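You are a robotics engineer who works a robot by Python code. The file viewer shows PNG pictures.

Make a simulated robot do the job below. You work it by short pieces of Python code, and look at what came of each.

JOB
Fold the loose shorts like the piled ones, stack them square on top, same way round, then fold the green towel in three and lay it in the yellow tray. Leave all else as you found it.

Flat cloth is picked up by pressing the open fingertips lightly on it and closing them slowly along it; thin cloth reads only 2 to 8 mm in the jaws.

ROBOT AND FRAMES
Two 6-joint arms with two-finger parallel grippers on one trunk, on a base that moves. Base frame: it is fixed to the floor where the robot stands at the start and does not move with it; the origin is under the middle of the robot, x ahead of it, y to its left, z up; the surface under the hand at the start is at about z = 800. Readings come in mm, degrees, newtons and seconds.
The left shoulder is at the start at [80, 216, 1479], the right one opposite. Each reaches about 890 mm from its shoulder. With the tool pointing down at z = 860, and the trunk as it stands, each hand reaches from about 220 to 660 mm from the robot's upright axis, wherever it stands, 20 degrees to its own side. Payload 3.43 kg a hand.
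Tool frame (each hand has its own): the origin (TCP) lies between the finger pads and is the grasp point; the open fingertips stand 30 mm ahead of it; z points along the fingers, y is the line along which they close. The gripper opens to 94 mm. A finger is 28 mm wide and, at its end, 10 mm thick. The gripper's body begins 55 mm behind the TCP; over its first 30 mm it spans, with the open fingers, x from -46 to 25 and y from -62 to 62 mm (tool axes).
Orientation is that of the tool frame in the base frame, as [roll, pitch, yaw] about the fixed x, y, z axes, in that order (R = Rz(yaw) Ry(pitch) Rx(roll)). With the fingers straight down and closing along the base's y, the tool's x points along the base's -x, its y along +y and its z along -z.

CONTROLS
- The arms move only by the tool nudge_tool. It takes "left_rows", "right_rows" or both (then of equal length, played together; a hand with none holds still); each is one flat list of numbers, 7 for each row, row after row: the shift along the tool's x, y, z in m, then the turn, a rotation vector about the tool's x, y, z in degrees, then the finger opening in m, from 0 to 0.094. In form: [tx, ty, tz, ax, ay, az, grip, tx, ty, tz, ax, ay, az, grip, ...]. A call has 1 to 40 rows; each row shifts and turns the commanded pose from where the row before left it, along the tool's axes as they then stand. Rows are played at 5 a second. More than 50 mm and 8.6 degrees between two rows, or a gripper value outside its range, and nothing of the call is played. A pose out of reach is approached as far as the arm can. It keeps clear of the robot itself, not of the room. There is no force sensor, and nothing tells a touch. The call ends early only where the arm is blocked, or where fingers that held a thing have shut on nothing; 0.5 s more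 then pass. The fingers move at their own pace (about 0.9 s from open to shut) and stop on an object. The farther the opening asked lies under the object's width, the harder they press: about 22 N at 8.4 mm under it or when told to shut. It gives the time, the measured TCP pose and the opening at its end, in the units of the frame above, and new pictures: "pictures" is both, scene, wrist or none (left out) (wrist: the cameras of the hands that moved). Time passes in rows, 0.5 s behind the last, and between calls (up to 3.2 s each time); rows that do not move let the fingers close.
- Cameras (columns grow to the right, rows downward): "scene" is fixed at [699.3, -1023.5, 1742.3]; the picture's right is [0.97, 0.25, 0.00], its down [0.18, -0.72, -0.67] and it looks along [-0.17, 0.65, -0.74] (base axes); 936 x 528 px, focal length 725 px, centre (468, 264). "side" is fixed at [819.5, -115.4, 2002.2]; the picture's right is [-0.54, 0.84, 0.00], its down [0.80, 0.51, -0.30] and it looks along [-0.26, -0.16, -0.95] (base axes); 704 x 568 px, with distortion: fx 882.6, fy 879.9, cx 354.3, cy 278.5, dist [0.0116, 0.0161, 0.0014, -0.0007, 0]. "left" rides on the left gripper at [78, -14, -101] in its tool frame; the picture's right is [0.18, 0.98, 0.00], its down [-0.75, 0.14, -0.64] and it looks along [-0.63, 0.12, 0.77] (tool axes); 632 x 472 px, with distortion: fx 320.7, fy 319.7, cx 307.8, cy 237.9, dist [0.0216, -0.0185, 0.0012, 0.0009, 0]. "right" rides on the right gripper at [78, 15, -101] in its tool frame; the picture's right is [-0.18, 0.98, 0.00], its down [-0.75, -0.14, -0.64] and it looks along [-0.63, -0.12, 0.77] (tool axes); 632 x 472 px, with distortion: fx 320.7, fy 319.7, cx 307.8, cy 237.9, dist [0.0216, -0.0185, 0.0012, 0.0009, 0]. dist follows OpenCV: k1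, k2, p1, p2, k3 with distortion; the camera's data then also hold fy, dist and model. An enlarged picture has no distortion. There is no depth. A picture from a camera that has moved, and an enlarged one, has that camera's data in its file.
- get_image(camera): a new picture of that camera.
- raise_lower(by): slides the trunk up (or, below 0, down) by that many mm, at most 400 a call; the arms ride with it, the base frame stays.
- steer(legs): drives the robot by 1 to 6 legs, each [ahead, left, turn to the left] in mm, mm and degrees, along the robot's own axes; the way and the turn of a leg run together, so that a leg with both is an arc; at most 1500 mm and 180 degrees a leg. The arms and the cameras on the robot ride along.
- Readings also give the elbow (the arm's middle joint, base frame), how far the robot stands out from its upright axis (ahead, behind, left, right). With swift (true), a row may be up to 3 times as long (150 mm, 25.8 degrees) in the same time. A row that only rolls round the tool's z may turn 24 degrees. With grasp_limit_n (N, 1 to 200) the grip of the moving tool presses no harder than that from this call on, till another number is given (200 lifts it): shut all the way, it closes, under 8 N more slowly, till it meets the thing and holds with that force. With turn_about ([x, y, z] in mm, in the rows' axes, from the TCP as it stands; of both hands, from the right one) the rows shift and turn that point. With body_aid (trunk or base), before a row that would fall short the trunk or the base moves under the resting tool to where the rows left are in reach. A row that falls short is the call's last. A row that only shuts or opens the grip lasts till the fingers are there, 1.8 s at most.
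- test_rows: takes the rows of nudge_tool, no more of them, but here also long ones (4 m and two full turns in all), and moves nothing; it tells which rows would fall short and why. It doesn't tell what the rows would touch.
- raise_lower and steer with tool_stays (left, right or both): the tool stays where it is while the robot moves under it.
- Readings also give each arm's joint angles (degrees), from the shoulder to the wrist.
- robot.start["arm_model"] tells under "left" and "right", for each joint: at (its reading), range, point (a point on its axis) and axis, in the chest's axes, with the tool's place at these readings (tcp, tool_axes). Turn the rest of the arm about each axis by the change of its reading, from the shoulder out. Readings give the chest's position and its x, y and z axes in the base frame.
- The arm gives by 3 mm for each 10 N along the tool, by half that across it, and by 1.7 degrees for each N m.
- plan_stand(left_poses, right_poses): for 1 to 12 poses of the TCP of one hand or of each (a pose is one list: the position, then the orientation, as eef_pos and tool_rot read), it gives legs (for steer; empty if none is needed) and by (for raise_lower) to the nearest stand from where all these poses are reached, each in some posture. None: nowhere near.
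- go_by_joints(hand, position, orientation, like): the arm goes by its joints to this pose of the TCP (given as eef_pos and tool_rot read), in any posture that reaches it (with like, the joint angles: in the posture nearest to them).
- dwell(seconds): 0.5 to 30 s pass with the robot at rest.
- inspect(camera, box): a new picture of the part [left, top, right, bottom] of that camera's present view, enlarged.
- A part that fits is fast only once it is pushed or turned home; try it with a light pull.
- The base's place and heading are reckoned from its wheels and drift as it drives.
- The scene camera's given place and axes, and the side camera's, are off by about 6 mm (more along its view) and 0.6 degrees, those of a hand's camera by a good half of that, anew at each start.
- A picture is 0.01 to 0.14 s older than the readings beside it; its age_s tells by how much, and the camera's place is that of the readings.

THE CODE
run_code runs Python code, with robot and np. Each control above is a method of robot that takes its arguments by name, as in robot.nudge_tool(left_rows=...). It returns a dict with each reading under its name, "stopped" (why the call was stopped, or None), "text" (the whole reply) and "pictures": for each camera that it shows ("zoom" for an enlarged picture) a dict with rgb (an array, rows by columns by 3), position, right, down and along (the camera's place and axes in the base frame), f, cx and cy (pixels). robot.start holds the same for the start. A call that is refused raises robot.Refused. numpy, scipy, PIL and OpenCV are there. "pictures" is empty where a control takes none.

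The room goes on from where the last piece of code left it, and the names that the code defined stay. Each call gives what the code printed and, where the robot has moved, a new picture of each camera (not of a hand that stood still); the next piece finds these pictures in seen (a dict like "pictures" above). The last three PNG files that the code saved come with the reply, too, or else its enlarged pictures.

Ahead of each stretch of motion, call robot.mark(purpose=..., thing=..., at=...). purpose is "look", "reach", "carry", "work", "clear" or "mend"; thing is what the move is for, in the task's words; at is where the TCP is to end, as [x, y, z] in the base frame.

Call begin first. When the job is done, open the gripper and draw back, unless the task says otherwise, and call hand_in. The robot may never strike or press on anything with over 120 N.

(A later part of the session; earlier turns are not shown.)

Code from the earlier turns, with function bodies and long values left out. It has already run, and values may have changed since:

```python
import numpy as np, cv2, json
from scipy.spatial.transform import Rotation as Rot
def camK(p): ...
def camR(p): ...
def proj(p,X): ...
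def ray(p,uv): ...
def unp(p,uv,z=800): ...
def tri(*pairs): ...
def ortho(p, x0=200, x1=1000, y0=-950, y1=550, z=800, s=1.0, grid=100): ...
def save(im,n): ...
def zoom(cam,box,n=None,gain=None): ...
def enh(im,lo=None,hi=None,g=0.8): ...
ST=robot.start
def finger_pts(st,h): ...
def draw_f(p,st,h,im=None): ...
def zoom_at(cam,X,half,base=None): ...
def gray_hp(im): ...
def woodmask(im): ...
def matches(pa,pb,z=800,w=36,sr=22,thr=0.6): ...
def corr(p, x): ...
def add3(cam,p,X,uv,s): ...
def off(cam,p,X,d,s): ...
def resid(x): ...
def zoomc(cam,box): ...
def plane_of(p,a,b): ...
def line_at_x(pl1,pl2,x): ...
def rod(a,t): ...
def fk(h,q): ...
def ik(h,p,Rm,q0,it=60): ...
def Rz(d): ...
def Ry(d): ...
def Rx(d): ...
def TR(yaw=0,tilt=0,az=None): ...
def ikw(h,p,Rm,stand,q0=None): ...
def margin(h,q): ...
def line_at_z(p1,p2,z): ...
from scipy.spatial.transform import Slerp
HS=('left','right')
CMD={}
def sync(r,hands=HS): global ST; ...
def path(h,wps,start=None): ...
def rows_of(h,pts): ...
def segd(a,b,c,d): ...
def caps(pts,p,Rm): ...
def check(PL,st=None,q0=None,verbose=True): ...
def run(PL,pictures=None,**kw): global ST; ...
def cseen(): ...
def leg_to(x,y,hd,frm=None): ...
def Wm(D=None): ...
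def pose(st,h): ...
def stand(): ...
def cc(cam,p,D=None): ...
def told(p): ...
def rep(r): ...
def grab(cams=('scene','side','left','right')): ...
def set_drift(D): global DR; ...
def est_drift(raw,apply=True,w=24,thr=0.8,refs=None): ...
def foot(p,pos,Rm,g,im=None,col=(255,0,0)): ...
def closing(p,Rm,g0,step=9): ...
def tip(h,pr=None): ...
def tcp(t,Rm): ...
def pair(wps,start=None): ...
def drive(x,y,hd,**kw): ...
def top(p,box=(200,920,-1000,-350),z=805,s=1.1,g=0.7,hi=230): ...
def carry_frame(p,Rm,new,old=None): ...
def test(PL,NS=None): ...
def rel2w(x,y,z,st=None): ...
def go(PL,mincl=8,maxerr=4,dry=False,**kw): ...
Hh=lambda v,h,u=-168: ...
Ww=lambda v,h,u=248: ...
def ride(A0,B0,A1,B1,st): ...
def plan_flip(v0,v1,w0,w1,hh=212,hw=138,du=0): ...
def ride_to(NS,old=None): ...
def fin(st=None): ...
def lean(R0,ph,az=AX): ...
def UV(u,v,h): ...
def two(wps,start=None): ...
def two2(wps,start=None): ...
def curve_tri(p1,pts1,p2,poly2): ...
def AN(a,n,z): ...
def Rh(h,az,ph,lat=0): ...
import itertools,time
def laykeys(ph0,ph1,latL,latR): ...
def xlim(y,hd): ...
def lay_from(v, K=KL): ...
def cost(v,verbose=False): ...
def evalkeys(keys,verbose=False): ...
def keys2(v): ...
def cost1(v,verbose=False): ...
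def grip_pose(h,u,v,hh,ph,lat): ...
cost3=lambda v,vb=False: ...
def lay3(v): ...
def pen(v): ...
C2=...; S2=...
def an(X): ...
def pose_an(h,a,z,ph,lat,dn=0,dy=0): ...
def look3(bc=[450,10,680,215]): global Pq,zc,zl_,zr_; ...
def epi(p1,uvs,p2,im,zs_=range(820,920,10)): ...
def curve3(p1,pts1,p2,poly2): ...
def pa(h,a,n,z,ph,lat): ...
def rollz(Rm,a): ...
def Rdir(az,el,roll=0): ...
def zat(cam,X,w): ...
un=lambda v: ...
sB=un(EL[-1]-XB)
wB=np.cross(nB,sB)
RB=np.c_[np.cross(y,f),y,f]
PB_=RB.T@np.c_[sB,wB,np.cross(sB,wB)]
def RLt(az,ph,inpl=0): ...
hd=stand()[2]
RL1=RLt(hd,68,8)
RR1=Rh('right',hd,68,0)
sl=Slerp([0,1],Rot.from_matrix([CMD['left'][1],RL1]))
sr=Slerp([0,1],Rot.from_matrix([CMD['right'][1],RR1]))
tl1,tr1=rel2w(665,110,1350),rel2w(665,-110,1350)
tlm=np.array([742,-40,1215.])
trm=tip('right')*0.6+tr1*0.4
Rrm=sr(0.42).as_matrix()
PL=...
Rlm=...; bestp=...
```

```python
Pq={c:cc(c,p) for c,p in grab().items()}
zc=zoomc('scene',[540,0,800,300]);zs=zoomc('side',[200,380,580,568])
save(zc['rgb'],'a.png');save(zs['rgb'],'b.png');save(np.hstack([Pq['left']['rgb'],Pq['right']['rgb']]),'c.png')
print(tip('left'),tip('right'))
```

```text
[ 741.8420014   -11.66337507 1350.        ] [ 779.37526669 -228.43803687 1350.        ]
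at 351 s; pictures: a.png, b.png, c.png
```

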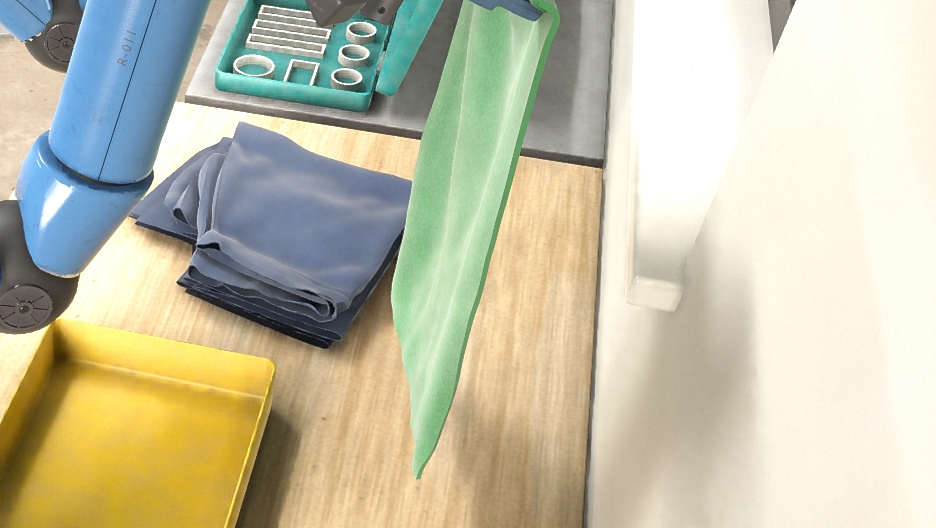

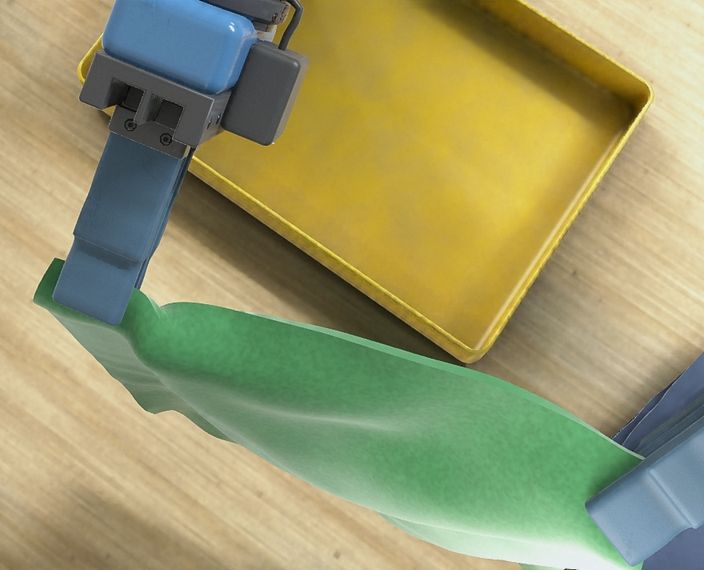

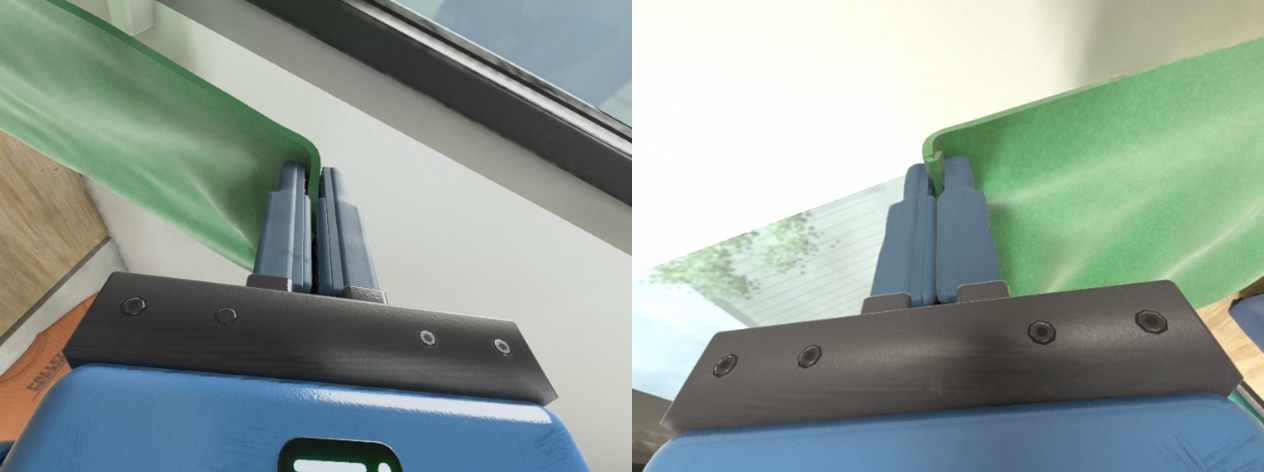

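```python
print(tri((zc,(418,479)),(zs,(152,413))),tri((zc,(392,300)),(zs,(522,565))))
# table right edge and front edge near the work area
a=enh(ortho(S2,200,980,-920,-380,800.4,1.0,100),0,255,1);save(a,'a.png')
print(stand())
```

```text
(array([ 783.7, -236.4,  901.9]), [4.0, 4.0]) (array([736. ,  19.9, 885.3]), [1.6, 1.6])
(np.float64(105.3579517981602), np.float64(-233.50353059427712), np.float64(9.823040575542647), np.float64(1404.2))
at 351 s; pictures: a.png
```

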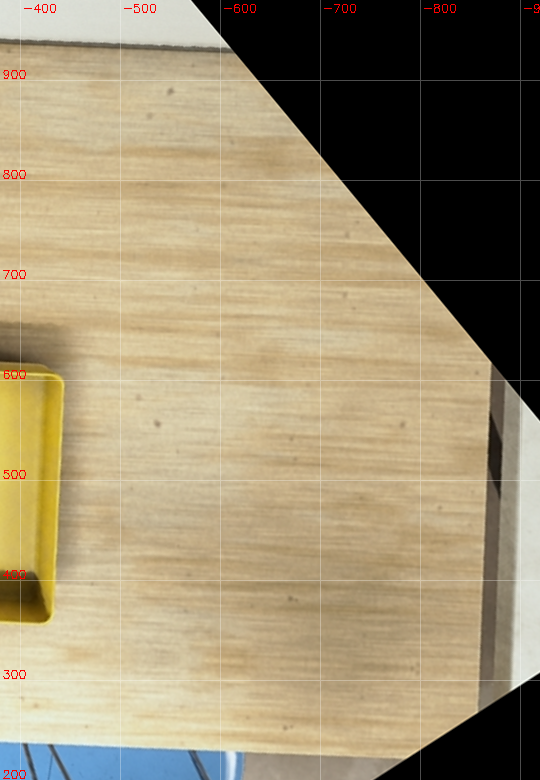

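```python
TX=-2.2
eu=np.array([np.cos(np.radians(TX)),np.sin(np.radians(TX)),0]);ev=np.array([-eu[1],eu[0],0]);O=np.array([550,-668,0.])-550*eu
def TW(u,v,z): return O+eu*u+ev*v+[0,0,z]
def uv_(X): X=np.array(X,float);return np.c_[np.atleast_2d(X-O)@eu,np.atleast_2d(X-O)@ev,np.atleast_2d(X)[:,2]].round().tolist()
b=TW(62,0,0);NST=(b[0],b[1],TX,stand()[3])
def tw2(W,start=None,sp=(112,-112)):
    P={}
    P['left']=path('left',[(r_,tcp(TW(u,sp[0],z),RLt(TX,ph,ip)),RLt(TX,ph,ip),g) for r_,u,z,ph,ip,g in W],start and start['left'])
    P['right']=path('right',[(r_,tcp(TW(u,sp[1],z),Rh('right',TX,ph,0)),Rh('right',TX,ph,0),g) for r_,u,z,ph,ip,g in W],start and start['right'])
    return P
Rr,t=ride_to(NST);st0={h:(Rr@CMD[h][0]+t,Rr@CMD[h][1],0) for h in HS}
WL=[(5,815,1315,68,8,0),(8,835,1268,68,8,0),(13,735,1215,64,8,0),(20,570,1085,52,12,0),(27,425,945,38,16,0)]
PL=tw2(WL,st0);res,cl,q=check(PL,NST);print(test(PL,NST)['text'][:300])
P2_=tw2([(5,480,905,18,18,0),(11,545,822,-14,20,0)],{h:PL[h][-1] for h in HS});check(P2_,NST,q)
robot.mark(purpose='carry',thing='green towel to the free end of the table',at=told(st0['right'][0]))
r=drive(*NST[:3])
raw=grab();est_drift(raw,apply=False,w=16,refs=(S2,C2))
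```

```text
left {'err': 0.2, 'mar': 8.3, 'low': 985.1, 'dq': 5.3, 'step': 36.9, 'rot': 2.8, 'at': 8.0, 'ext': 96.7} [-6.0, -33.0, 0.0, 136.0, 20.0, -65.0, -94.0]
right {'err': 0.2, 'mar': 7.8, 'low': 985.2, 'dq': 4.9, 'step': 36.8, 'rot': 2.7, 'at': 8.0, 'ext': 101.5} [-37.0, -29.0, 0.0, 136.0, -22.0, -77.0, -54.0]
arm-arm clearance 166 at row 26
every row is in reach
left {'err': 0.2, 'mar': 11.3, 'low': 985.2, 'dq': 10.5, 'step': 25.5, 'rot': 7.1, 'at': 0.0, 'ext': 74.6} [-4.0, 17.0, 0.0, 75.0, 19.0, -103.0, -81.0]
right {'err': 0.0, 'mar': 8.6, 'low': 985.2, 'dq': 10.8, 'step': 25.7, 'rot': 7.1, 'at': 2.0, 'ext': 73.4} [-13.0, 19.0, 0.0, 73.0, 3.0, -106.0, -77.0]
arm-arm clearance 158 at row 10
t 354.9 stopped None stand [  59.6 -642.2   -2.3 1404.2]
  left [ 704.7 -546.9 1360.7] [109.5, 10.8, 61.6] gap 7.1 q [1.2, 38.1, 0.0, 121.9, 31.0, -92.1, -89.3] err [0. 0. 0.]
  right [ 690.8 -781.2 1361.5] [-112.0, 0.2, -90.4] gap 4.8 q [-15.6, 38.6, 0.0, 125.0, -14.5, -96.2, -85.5] err [0. 0. 0.]
too few matches 0
at 355 s; pictures: scene, right, left, side
```

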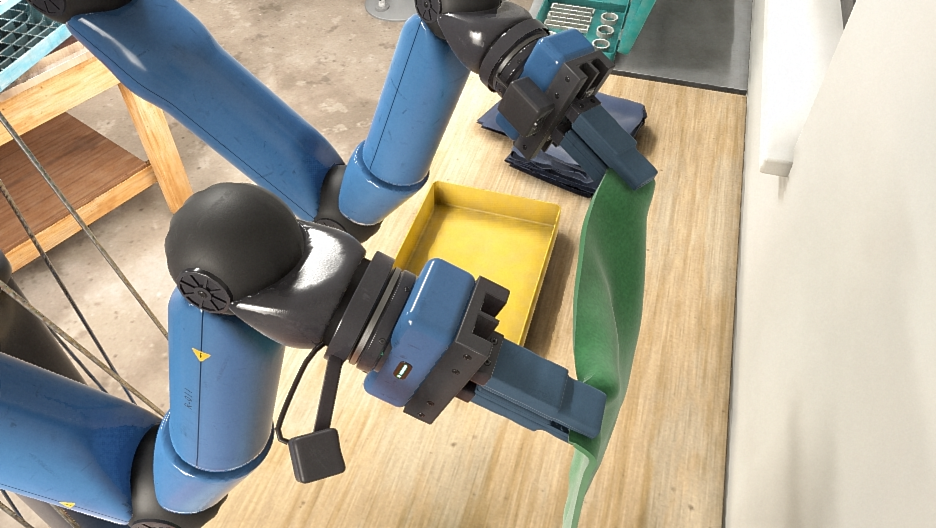

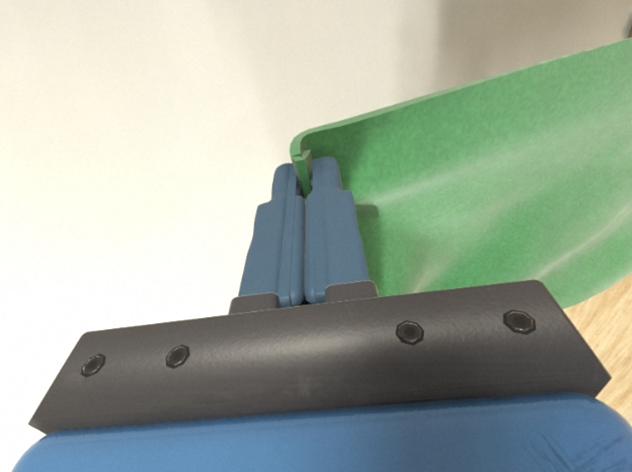

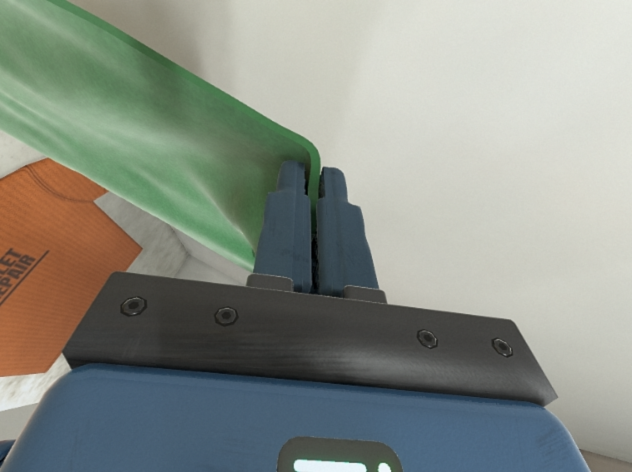

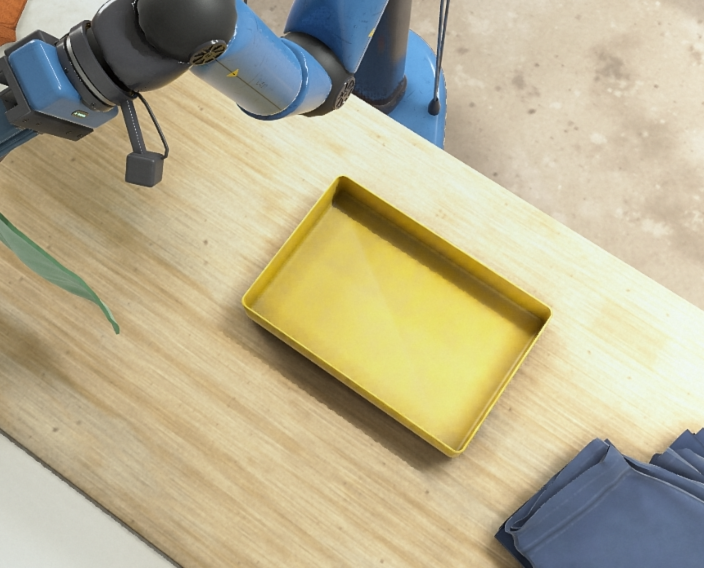

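```python
robot.mark(purpose='work',thing='green towel: lay flat and fold the first third',at=told(TW(560,112,850)))
r=go(tw2(WL))
if r:
    raw=grab();est_drift(raw,apply=False,w=16,refs=(S2,C2))
    Pq={c:cc(c,p) for c,p in raw.items()}
    save(np.hstack([top(Pq['side'],(250,920,-900,-400),805,1.2,0.9,255),top(Pq['scene'],(250,920,-900,-400),805,1.2,0.9,255)]),'a.png')
```

```text
left {'err': 0.2, 'mar': 8.7, 'low': 985.1, 'dq': 5.3, 'step': 36.9, 'rot': 2.8, 'at': 8.0, 'ext': 96.1} [-8.0, -33.0, 0.0, 136.0, 19.0, -64.0, -91.0]
right {'err': 0.2, 'mar': 7.8, 'low': 985.2, 'dq': 5.0, 'step': 36.8, 'rot': 2.7, 'at': 8.0, 'ext': 101.0} [-34.0, -29.0, 0.0, 136.0, -21.0, -76.0, -56.0]
arm-arm clearance 166 at row 26
t 362.0 stopped None stand [  59.5 -640.8   -2.3 1404.2]
  left [ 413.2 -538.1  966.3] [139.7, 17.1, 75.9] gap 6.8 q [-8.6, -32.7, 0.0, 135.9, 18.2, -63.9, -91.0] err [ 0.5  1.3 -0.6]
  right [ 402.5 -773.9  969. ] [-142.2, 0.0, -90.4] gap 4.8 q [-34.1, -28.6, 0.0, 136.6, -20.7, -76.2, -56.7] err [0.2 0.5 0.4]
matches 135 centre [ 394. -681.] shift [ 0.33 -5.4   0.11] median resid 1.09 {'right': array([ 2.1, -4.5]), 'left': array([-0.3, -6.7])}
at 362 s; pictures: scene, right, left, side, a.png
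```

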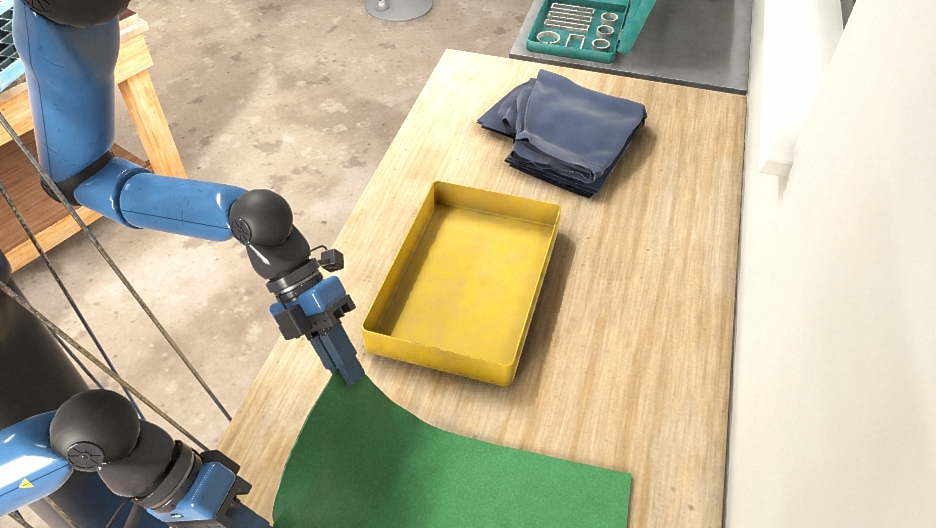

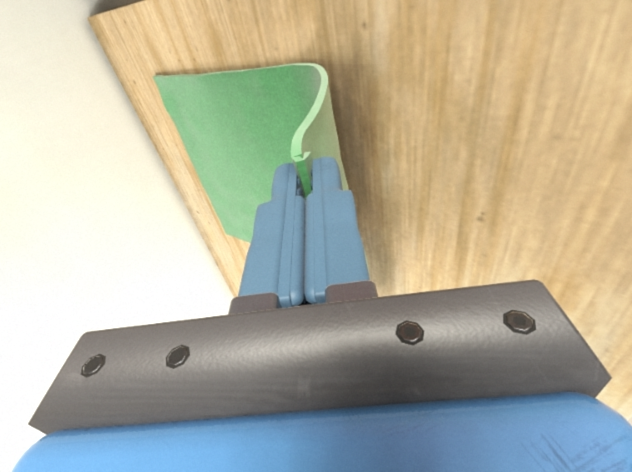

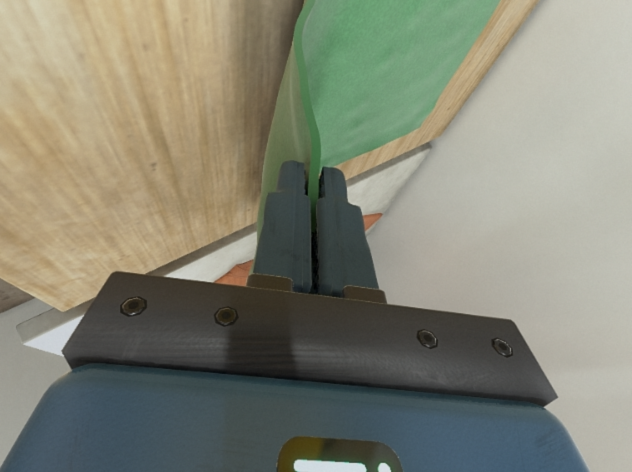

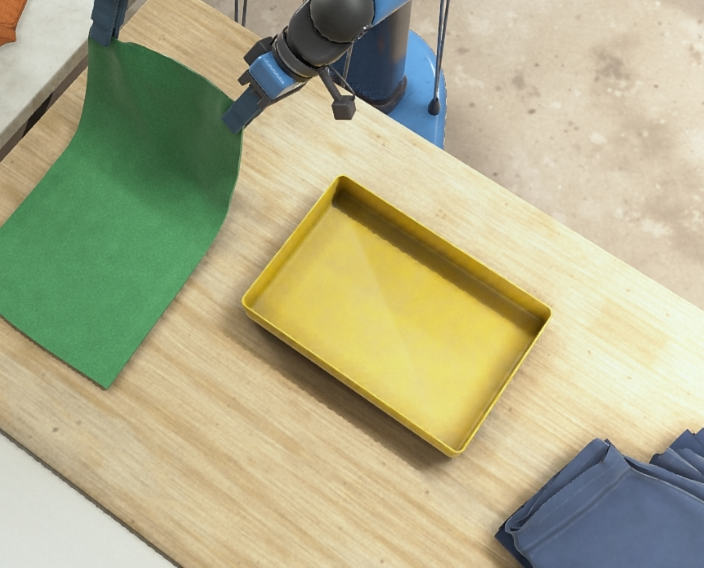

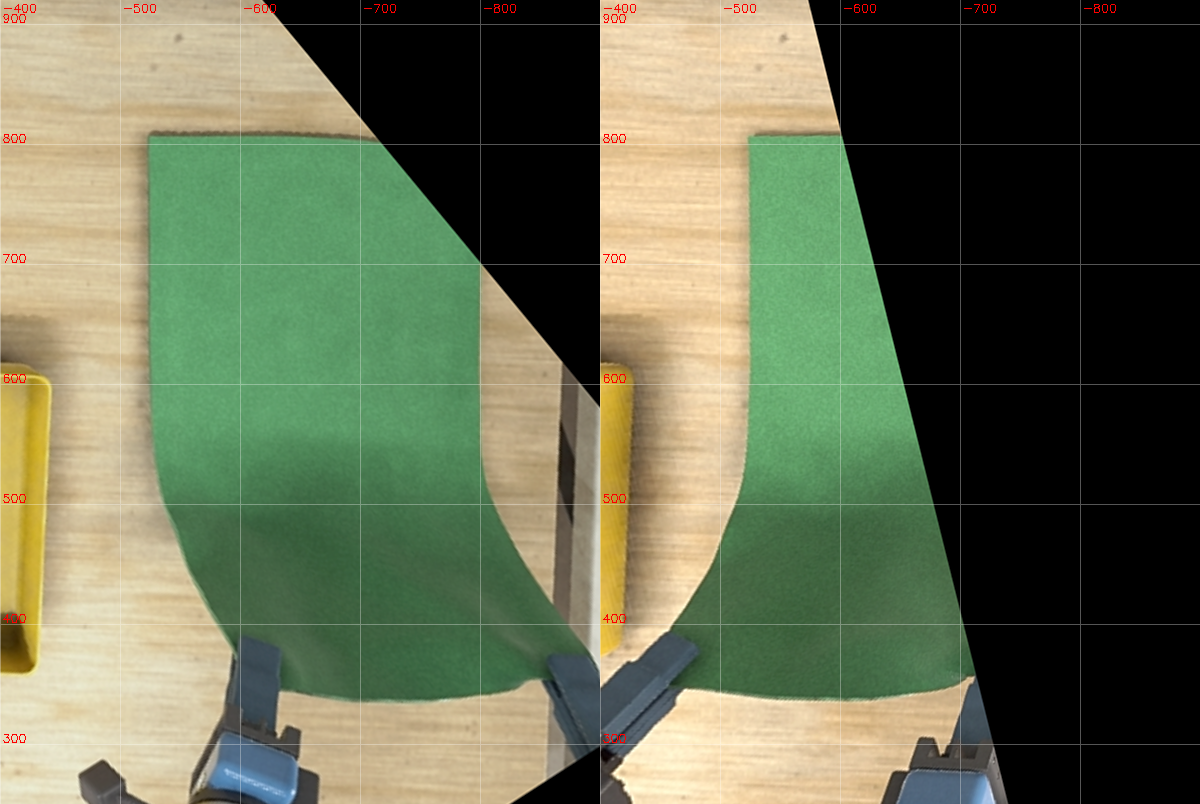

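```python
est_drift(raw,apply=True,w=16,refs=(S2,C2));sync(ST)
Pq={c:cc(c,p) for c,p in raw.items()}
zs=zoomc('side',[90,80,290,400]);zc=zoomc('scene',[310,340,650,528])
def green(p):
    a=p['rgb'].astype(int);return ((a[...,1]-a[...,0])>18)&((a[...,1]-a[...,2])>8)
save(zs['rgb'],'a.png');save(zc['rgb'],'b.png')
print(uv_(tip('left')),uv_(tip('right')),tip('left'),tip('right'))
print(unp(Pq['right'],[(156,75),(226,234),(250,68)],805),unp(Pq['left'],[(421,129)],805),unp(Pq['side'],[(106,389)],805))
```

```text
matches 135 centre [ 394. -681.] shift [ 0.33 -5.4   0.11] median resid 1.09 {'right': array([ 2.1, -4.5]), 'left': array([-0.3, -6.7])}
DR [11.6  -4.69 -1.8 ]
[[426.0, 108.0, 944.0]] [[426.0, -117.0, 945.0]] [ 430.07946853 -555.26703842  944.43140814] [ 421.4163531  -779.98212543  945.29534963]
[[ 786.1870365  -800.43745521  805.        ]
 [ 802.91926906 -521.49900763  805.        ]
 [ 600.60646348 -799.71715253  805.        ]] [ 805.68998002 -806.20711015  805.        ] [ 807.60152392 -524.17479462  805.        ]
at 362 s; pictures: a.png, b.png
```

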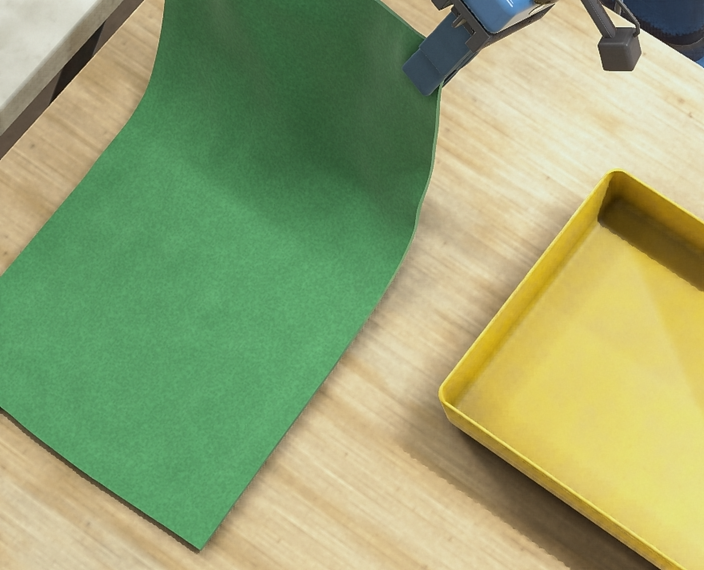

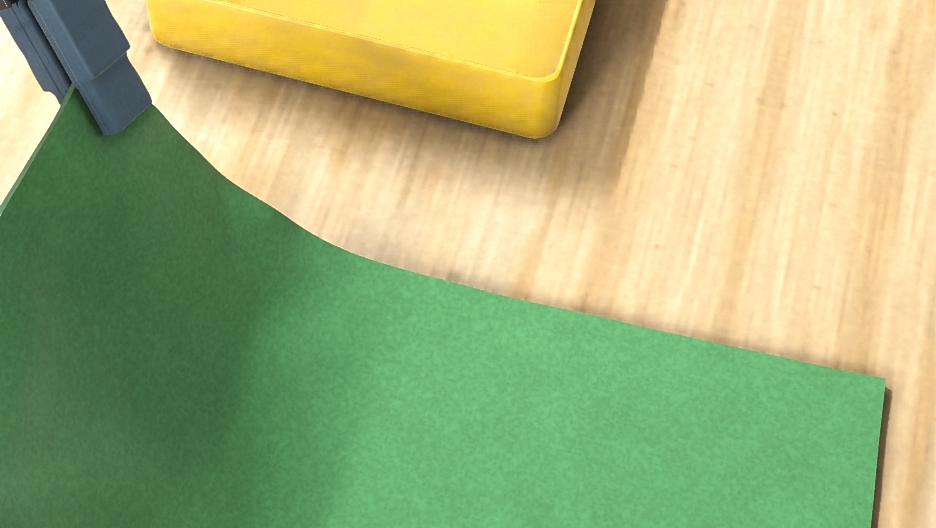

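```python
E=curve3(zc,[(886,379),(700,339),(550,305),(440,279),(370,260),(320,238),(270,206),(225,177),(185,138),(152,104)],zs,[(200,550),(260,467),(330,375),(385,290),(410,245),(418,215),(430,180),(438,130),(440,92),(438,70)])
Lc=np.linalg.norm(np.diff(E,axis=0),axis=1).sum();print(Lc)
Bw=tip('left')+CMD['left'][1]@PB_@np.array([-30,-27,0]);print('corner',Bw,np.linalg.norm(Bw-E[-1]))
s=stand()
for u,z,ph in((350,905,30),(335,900,25),(335,915,32),(320,900,28)):
    P_=tw2([(8,u,z,ph,18,0)]);print(u,z,ph);check(P_);print(test(P_)['text'][:150])
for x in(690,705,720):
    for h,v in(('left',112),('right',-112)):
        R_=Rh(h,0,-2,0);print(x,h,round(ikw(h,tcp(TW(x,v,801),R_),R_,s,np.array(ST[h+'_joint angles']))[1],1))
```

```text
(886, 379) (array([ 807.6, -523.2,  804.2]), [0.3, 0.3])
(700, 339) (array([ 713.9, -523.7,  803.3]), [0.1, 0.1])
(550, 305) (array([ 636.4, -522.7,  801.7]), [0.6, 0.6])
(440, 279) (array([ 578.3, -524.6,  806.6]), [0.7, 0.7])
(370, 260) (array([ 540.9, -525.9,  812.6]), [0.4, 0.4])
(320, 238) (array([ 514.2, -526. ,  824.2]), [0.2, 0.2])
(270, 206) (array([ 489.6, -528.5,  850. ]), [0.2, 0.2])
(225, 177) (array([ 467.7, -530.6,  872.8]), [0.2, 0.2])
(185, 138) (array([ 450.5, -532.4,  904.8]), [0.1, 0.1])
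(152, 104) (array([ 437.5, -535.1,  933.9]), [0.1, 0.1])
432.35721105637396
corner [ 408.24305531 -536.86842376  972.95616995] 48.83114320130376
350 905 30
left {'err': 0.2, 'mar': 10.7, 'low': 1025.5, 'dq': 1.8, 'step': 15.0, 'rot': 1.5, 'at': 6.0, 'ext': 135.9} [-14.0, -42.0, 0.0, 136.0, 14.0, -61.0, -84.0]
right {'err': 0.1, 'mar': 10.4, 'low': 1014.5, 'dq': 2.7, 'step': 15.0, 'rot': 1.4, 'at': 7.0, 'ext': 135.9} [-47.0, -36.0, 0.0, 136.0, -22.0, -80.0, -43.0]
arm-arm clearance 162 at row 7
every row is in reach
335 900 25
left {'err': 0.2, 'mar': 10.1, 'low': 1025.4, 'dq': 1.7, 'step': 17.4, 'rot': 2.4, 'at': 6.0, 'ext': 136.0} [-14.0, -42.0, 0.0, 137.0, 15.0, -67.0, -83.0]
right {'err': 0.1, 'mar': 10.1, 'low': 1014.5, 'dq': 2.3, 'step': 17.4, 'rot': 2.4, 'at': 7.0, 'ext': 136.5} [-46.0, -35.0, 0.0, 137.0, -18.0, -84.0, -45.0]
arm-arm clearance 162 at row 7
every row is in reach
335 915 32
left {'err': 0.2, 'mar': 8.6, 'low': 1025.9, 'dq': 2.5, 'step': 17.0, 'rot': 1.2, 'at': 1.0, 'ext': 136.0} [-18.0, -46.0, 0.0, 138.0, 12.0, -57.0, -81.0]
right {'err': 0.1, 'mar': 9.0, 'low': 1014.9, 'dq': 4.1, 'step': 17.1, 'rot': 1.1, 'at': 7.0, 'ext': 136.7} [-55.0, -38.0, 0.0, 138.0, -26.0, -81.0, -35.0]
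arm-arm clearance 162 at row 7
every row is in reach
320 900 28
left {'err': 0.1, 'mar': 9.7, 'low': 1026.0, 'dq': 2.6, 'step': 20.2, 'rot': 1.9, 'at': 7.0, 'ext': 136.0} [-18.0, -46.0, 0.0, 137.0, 12.0, -59.0, -80.0]
right {'err': 0.1, 'mar': 9.7, 'low': 1014.9, 'dq': 4.2, 'step': 20.2, 'rot': 1.8, 'at': 7.0, 'ext': 136.7} [-55.0, -38.0, 0.0, 137.0, -23.0, -82.0, -35.0]
arm-arm clearance 162 at row 7
every row is in reach
690 left 0.1
690 right 0.1
705 left 6.2
705 right 5.7
720 left 18.6
720 right 17.8
at 362 s; pictures: scene, side
```

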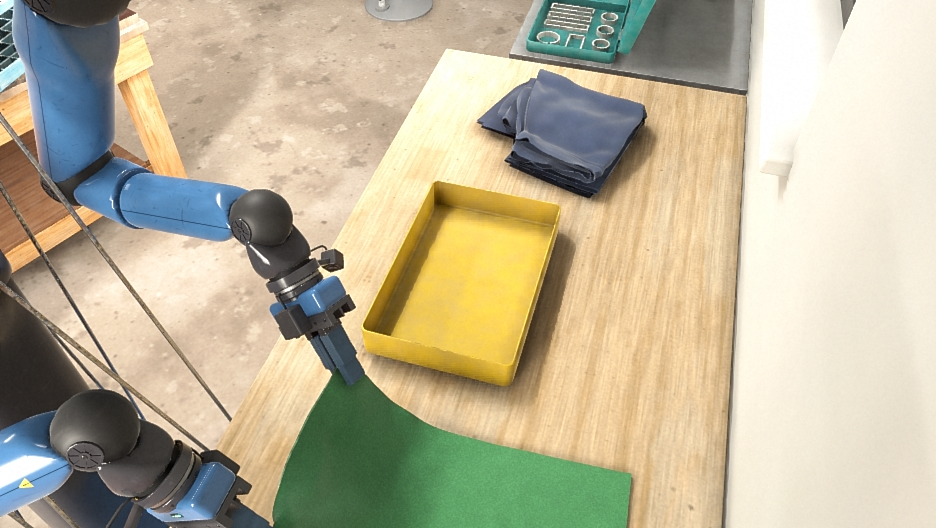

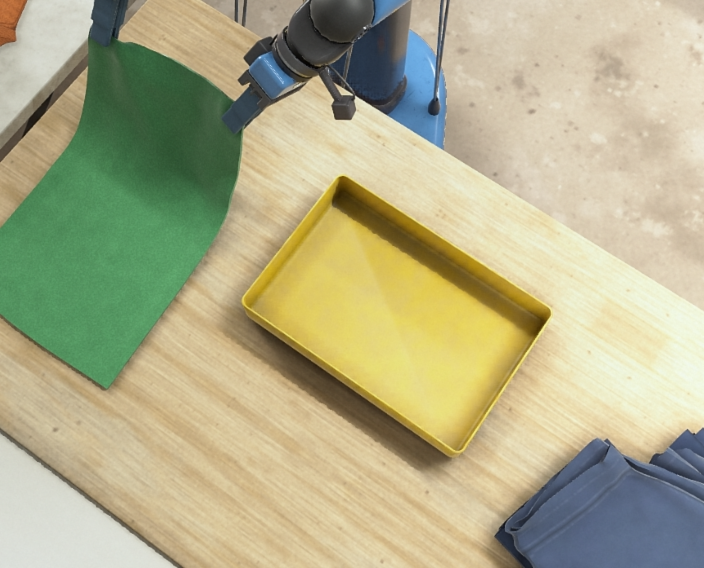

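```python
WF=[(6,338,902,26,18,0),(10,378,925,26,18,0),(14,440,922,18,18,0),(18,500,878,0,19,0),(22,527,842,-13,20,0)]
PL=tw2(WF,sp=(109,-116))
r=go(PL)
def looktw(box=(250,800,-870,-430),z=810):
    global Pq
    Pq={c:cc(c,p) for c,p in grab().items()}
    save(np.hstack([enh(ortho(Pq[c],*box,z,1.15,50),0,255,0.8) for c in('side','scene','right')]),'a.png')
if r: looktw()
```

```text
left {'err': 0.2, 'mar': 8.0, 'low': 985.2, 'dq': 7.2, 'step': 22.4, 'rot': 5.1, 'at': 21.0, 'ext': 83.2} [-5.0, 13.0, 0.0, 83.0, 20.0, -107.0, -79.0]
right {'err': 0.2, 'mar': 4.5, 'low': 985.2, 'dq': 7.3, 'step': 22.5, 'rot': 5.1, 'at': 21.0, 'ext': 82.4} [-12.0, 15.0, 0.0, 82.0, 3.0, -110.0, -77.0]
arm-arm clearance 159 at row 21
t 367.5 stopped None stand [  59.8 -646.8   -2.2 1404.2]
  left [ 537.9 -549.8  869.8] [-166.3, 17.5, 93.6] gap 6.8 q [-4.8, 13.4, 0.0, 83.1, 19.9, -107.1, -79.2] err [-0.  -0.6 -0. ]
  right [ 530.1 -782.8  870.7] [167.3, -0.1, -90.1] gap 4.8 q [-12.6, 15.3, 0.0, 82.5, 2.8, -110.2, -77.0] err [ 0.8  0.5 -0.5]
at 368 s; pictures: scene, right, left, side, a.png
```

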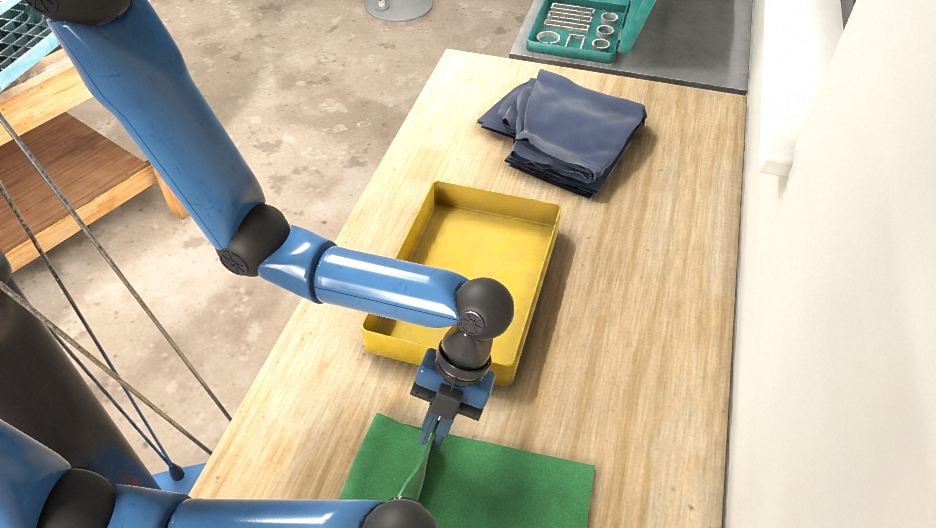

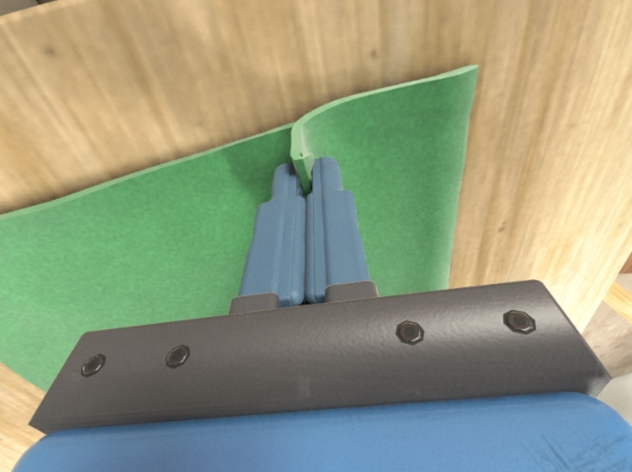

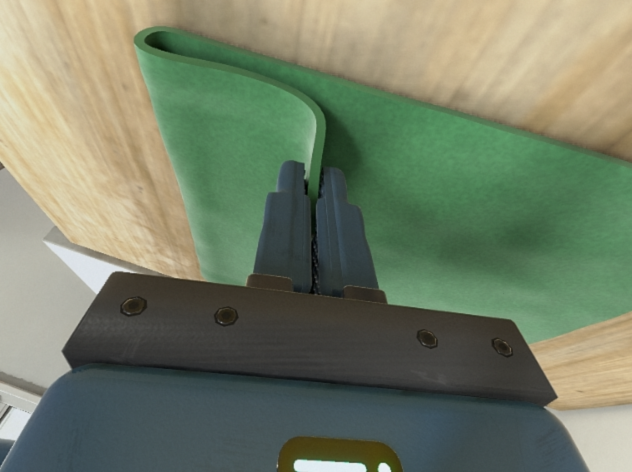

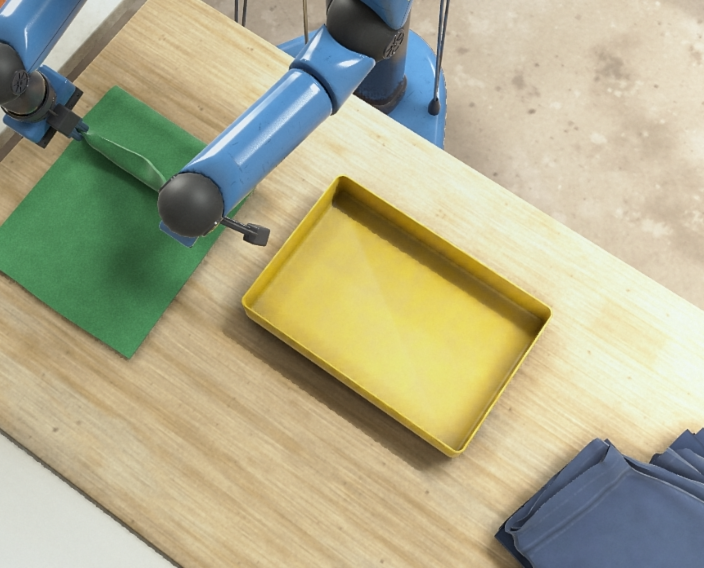

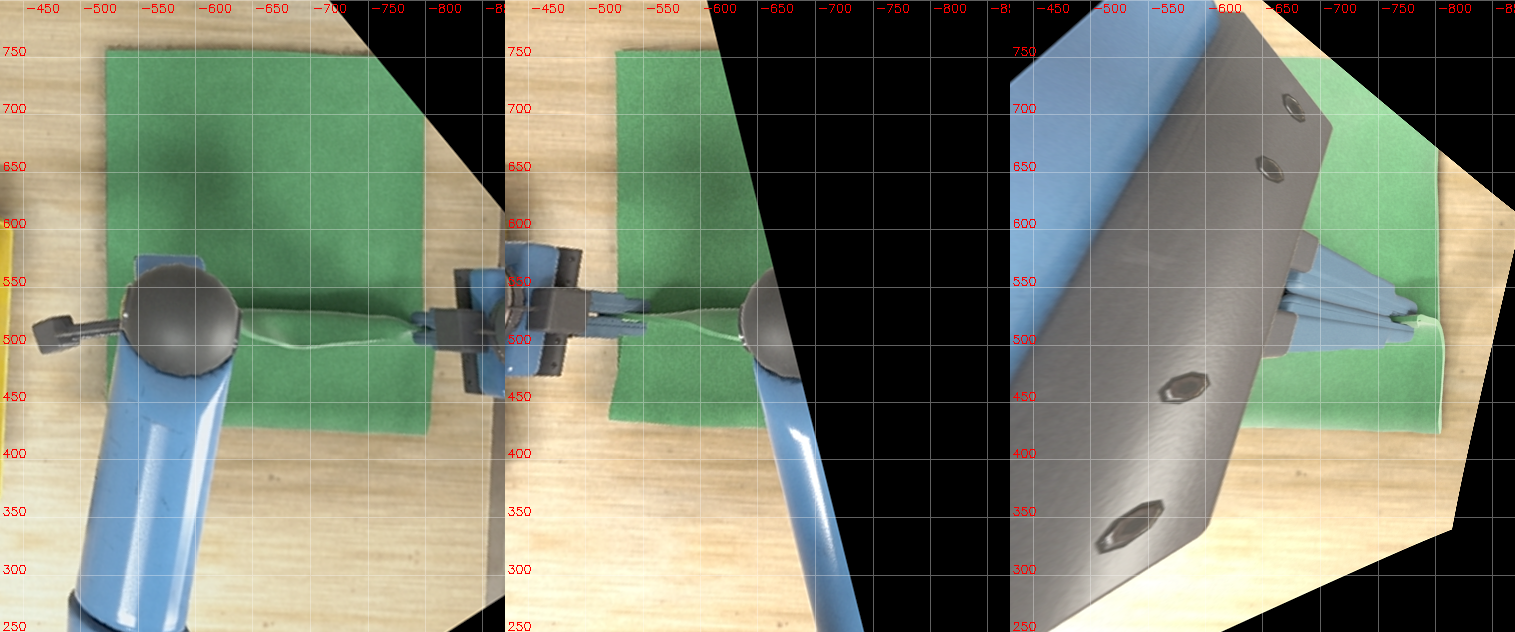

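```python
def tp(h,x,y,z,ph,lat=0,az=0):
    Rm=Rh(h,az,ph,lat);return tcp([x,y,z],Rm),Rm
def lp(x,y,z,ph,ip):
    Rm=RLt(-1,ph,ip);return tcp([x,y,z],Rm),Rm
PL={'left':path('left',[(4,*lp(553,-556,821,-22,22),0)]),'right':path('right',[(4,*tp('right',538,-782,819,-21,0,-1),0)])}
PO={'left':path('left',[(1,None,None,16),(4,*lp(574,-556,826,-17,24),46),(7,*lp(612,-555,834,-12,27),50),(15,*tp('left',738,-549,900,-2,0,-1),50)],PL['left'][-1]),
    'right':path('right',[(1,None,None,16),(4,*tp('right',560,-782,825,-17,0,-1),46),(7,*tp('right',598,-782,833,-12,0,-1),50),(15,*tp('right',732,-778,900,-2,0,-1),50)],PL['right'][-1])}
check({h:PL[h]+PO[h] for h in HS});print(test({h:PL[h]+PO[h] for h in HS})['text'][:300])
for cz in(1350,1335,1320):
    p_,R_=tp('left',742,-549,801,-3);print(cz,[x_.round(1) for x_ in ikw('left',p_,R_,stand()[:3]+(cz,),np.array(ST['left_joint angles']))[:2]])
```

```text
left {'err': 0.2, 'mar': 7.9, 'low': 1008.5, 'dq': 7.4, 'step': 23.1, 'rot': 3.2, 'at': 0.0, 'ext': 38.8} [-9.0, 48.0, 0.0, 39.0, 0.0, -89.0, -80.0]
right {'err': 0.2, 'mar': 4.7, 'low': 1012.7, 'dq': 6.8, 'step': 24.4, 'rot': 2.8, 'at': 10.0, 'ext': 34.4} [-10.0, 50.0, 0.0, 34.0, 0.0, -87.0, -81.0]
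arm-arm clearance 129 at row 18
every row is in reach
1350 [array([ -8.5,  66.1,   0. ,   2. ,   0.6, -61.3, -79.6]), np.float64(67.7)]
1335 [array([ -8.5,  56.9,   0. ,  15.4,   0.6, -75.1, -79.4]), np.float64(1.6)]
1320 [array([ -8.5,  53.3,   0. ,  25.6,   0.6, -81.8, -79.4]), np.float64(0.0)]
at 368 s; pictures: scene, side
```

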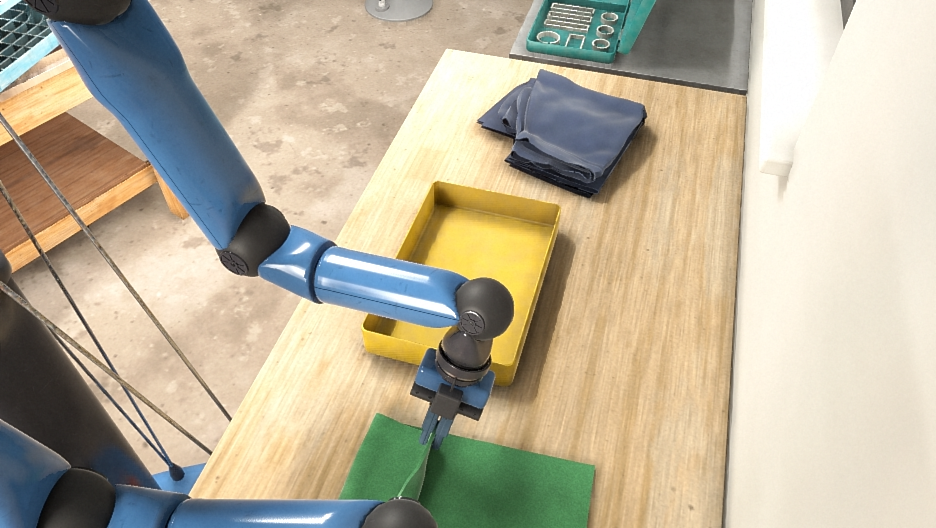

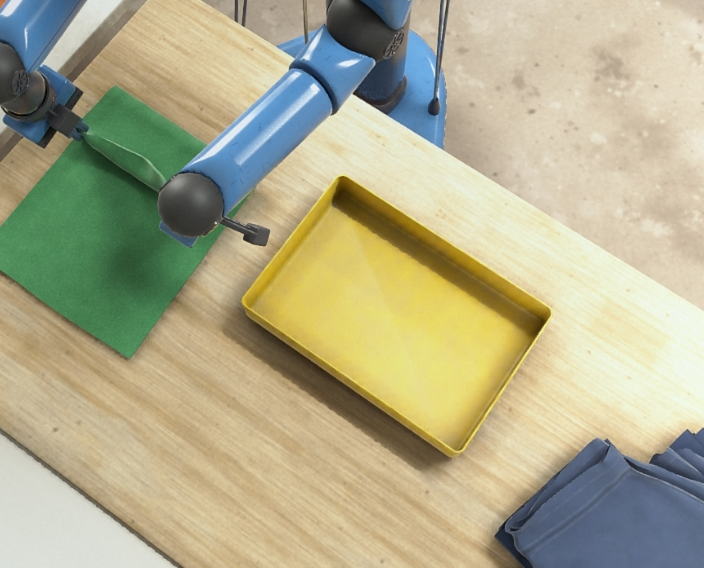

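```python
r=go(PL)
if r:
    robot.mark(purpose='clear',thing='green towel: first third',at=told([612,-555,864]))
    r=go({h:PO[h][:7] for h in HS})
if r:
    looktw()
```

```text
left {'err': 0.2, 'mar': 7.9, 'low': 1008.5, 'dq': 7.4, 'step': 11.7, 'rot': 3.2, 'at': 0.0, 'ext': 62.6} [-5.0, 24.0, 0.0, 63.0, 19.0, -106.0, -79.0]
right {'err': 0.0, 'mar': 4.7, 'low': 1012.7, 'dq': 6.8, 'step': 10.7, 'rot': 2.8, 'at': 2.0, 'ext': 63.4} [-12.0, 24.0, 0.0, 63.0, 4.0, -108.0, -79.0]
arm-arm clearance 157 at row 3
t 369.0 stopped None stand [  59.5 -646.8   -2.2 1404.2]
  left [ 563.3 -548.7  847.8] [-157.0, 15.2, 96.5] gap 6.8 q [-4.6, 23.8, 0.0, 62.5, 19.1, -106.0, -79.5] err [-0.7 -0.8  0.1]
  right [ 549.1 -781.7  846.9] [159.4, 0.0, -89.1] gap 4.8 q [-11.8, 24.0, 0.0, 63.7, 3.9, -108.0, -79.0] err [ 0.4  0.5 -0.1]
left {'err': 0.2, 'mar': 9.2, 'low': 1032.7, 'dq': 1.5, 'step': 13.7, 'rot': 2.2, 'at': 4.0, 'ext': 61.4} [-6.0, 28.0, 0.0, 61.0, 13.0, -99.0, -80.0]
right {'err': 0.2, 'mar': 6.8, 'low': 1034.1, 'dq': 1.6, 'step': 13.7, 'rot': 1.8, 'at': 6.0, 'ext': 60.9} [-11.0, 28.0, 0.0, 61.0, 2.0, -101.0, -80.0]
arm-arm clearance 148 at row 6
t 371.5 stopped None stand [  59.7 -646.7   -2.2 1404.2]
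  left [ 618.  -549.6  862.3] [-167.7, 10.7, 92.7] gap 50.3 q [-6.3, 27.8, 0.0, 61.4, 12.6, -99.5, -80.7] err [-0.3 -0.2 -0.5]
  right [ 605.7 -781.1  862.1] [168.1, -0.1, -89.1] gap 49.0 q [-11.4, 28.7, 0.0, 60.6, 2.0, -101.0, -79.7] err [ 1.4  1.  -0.2]
at 372 s; pictures: scene, right, left, side, a.png
```

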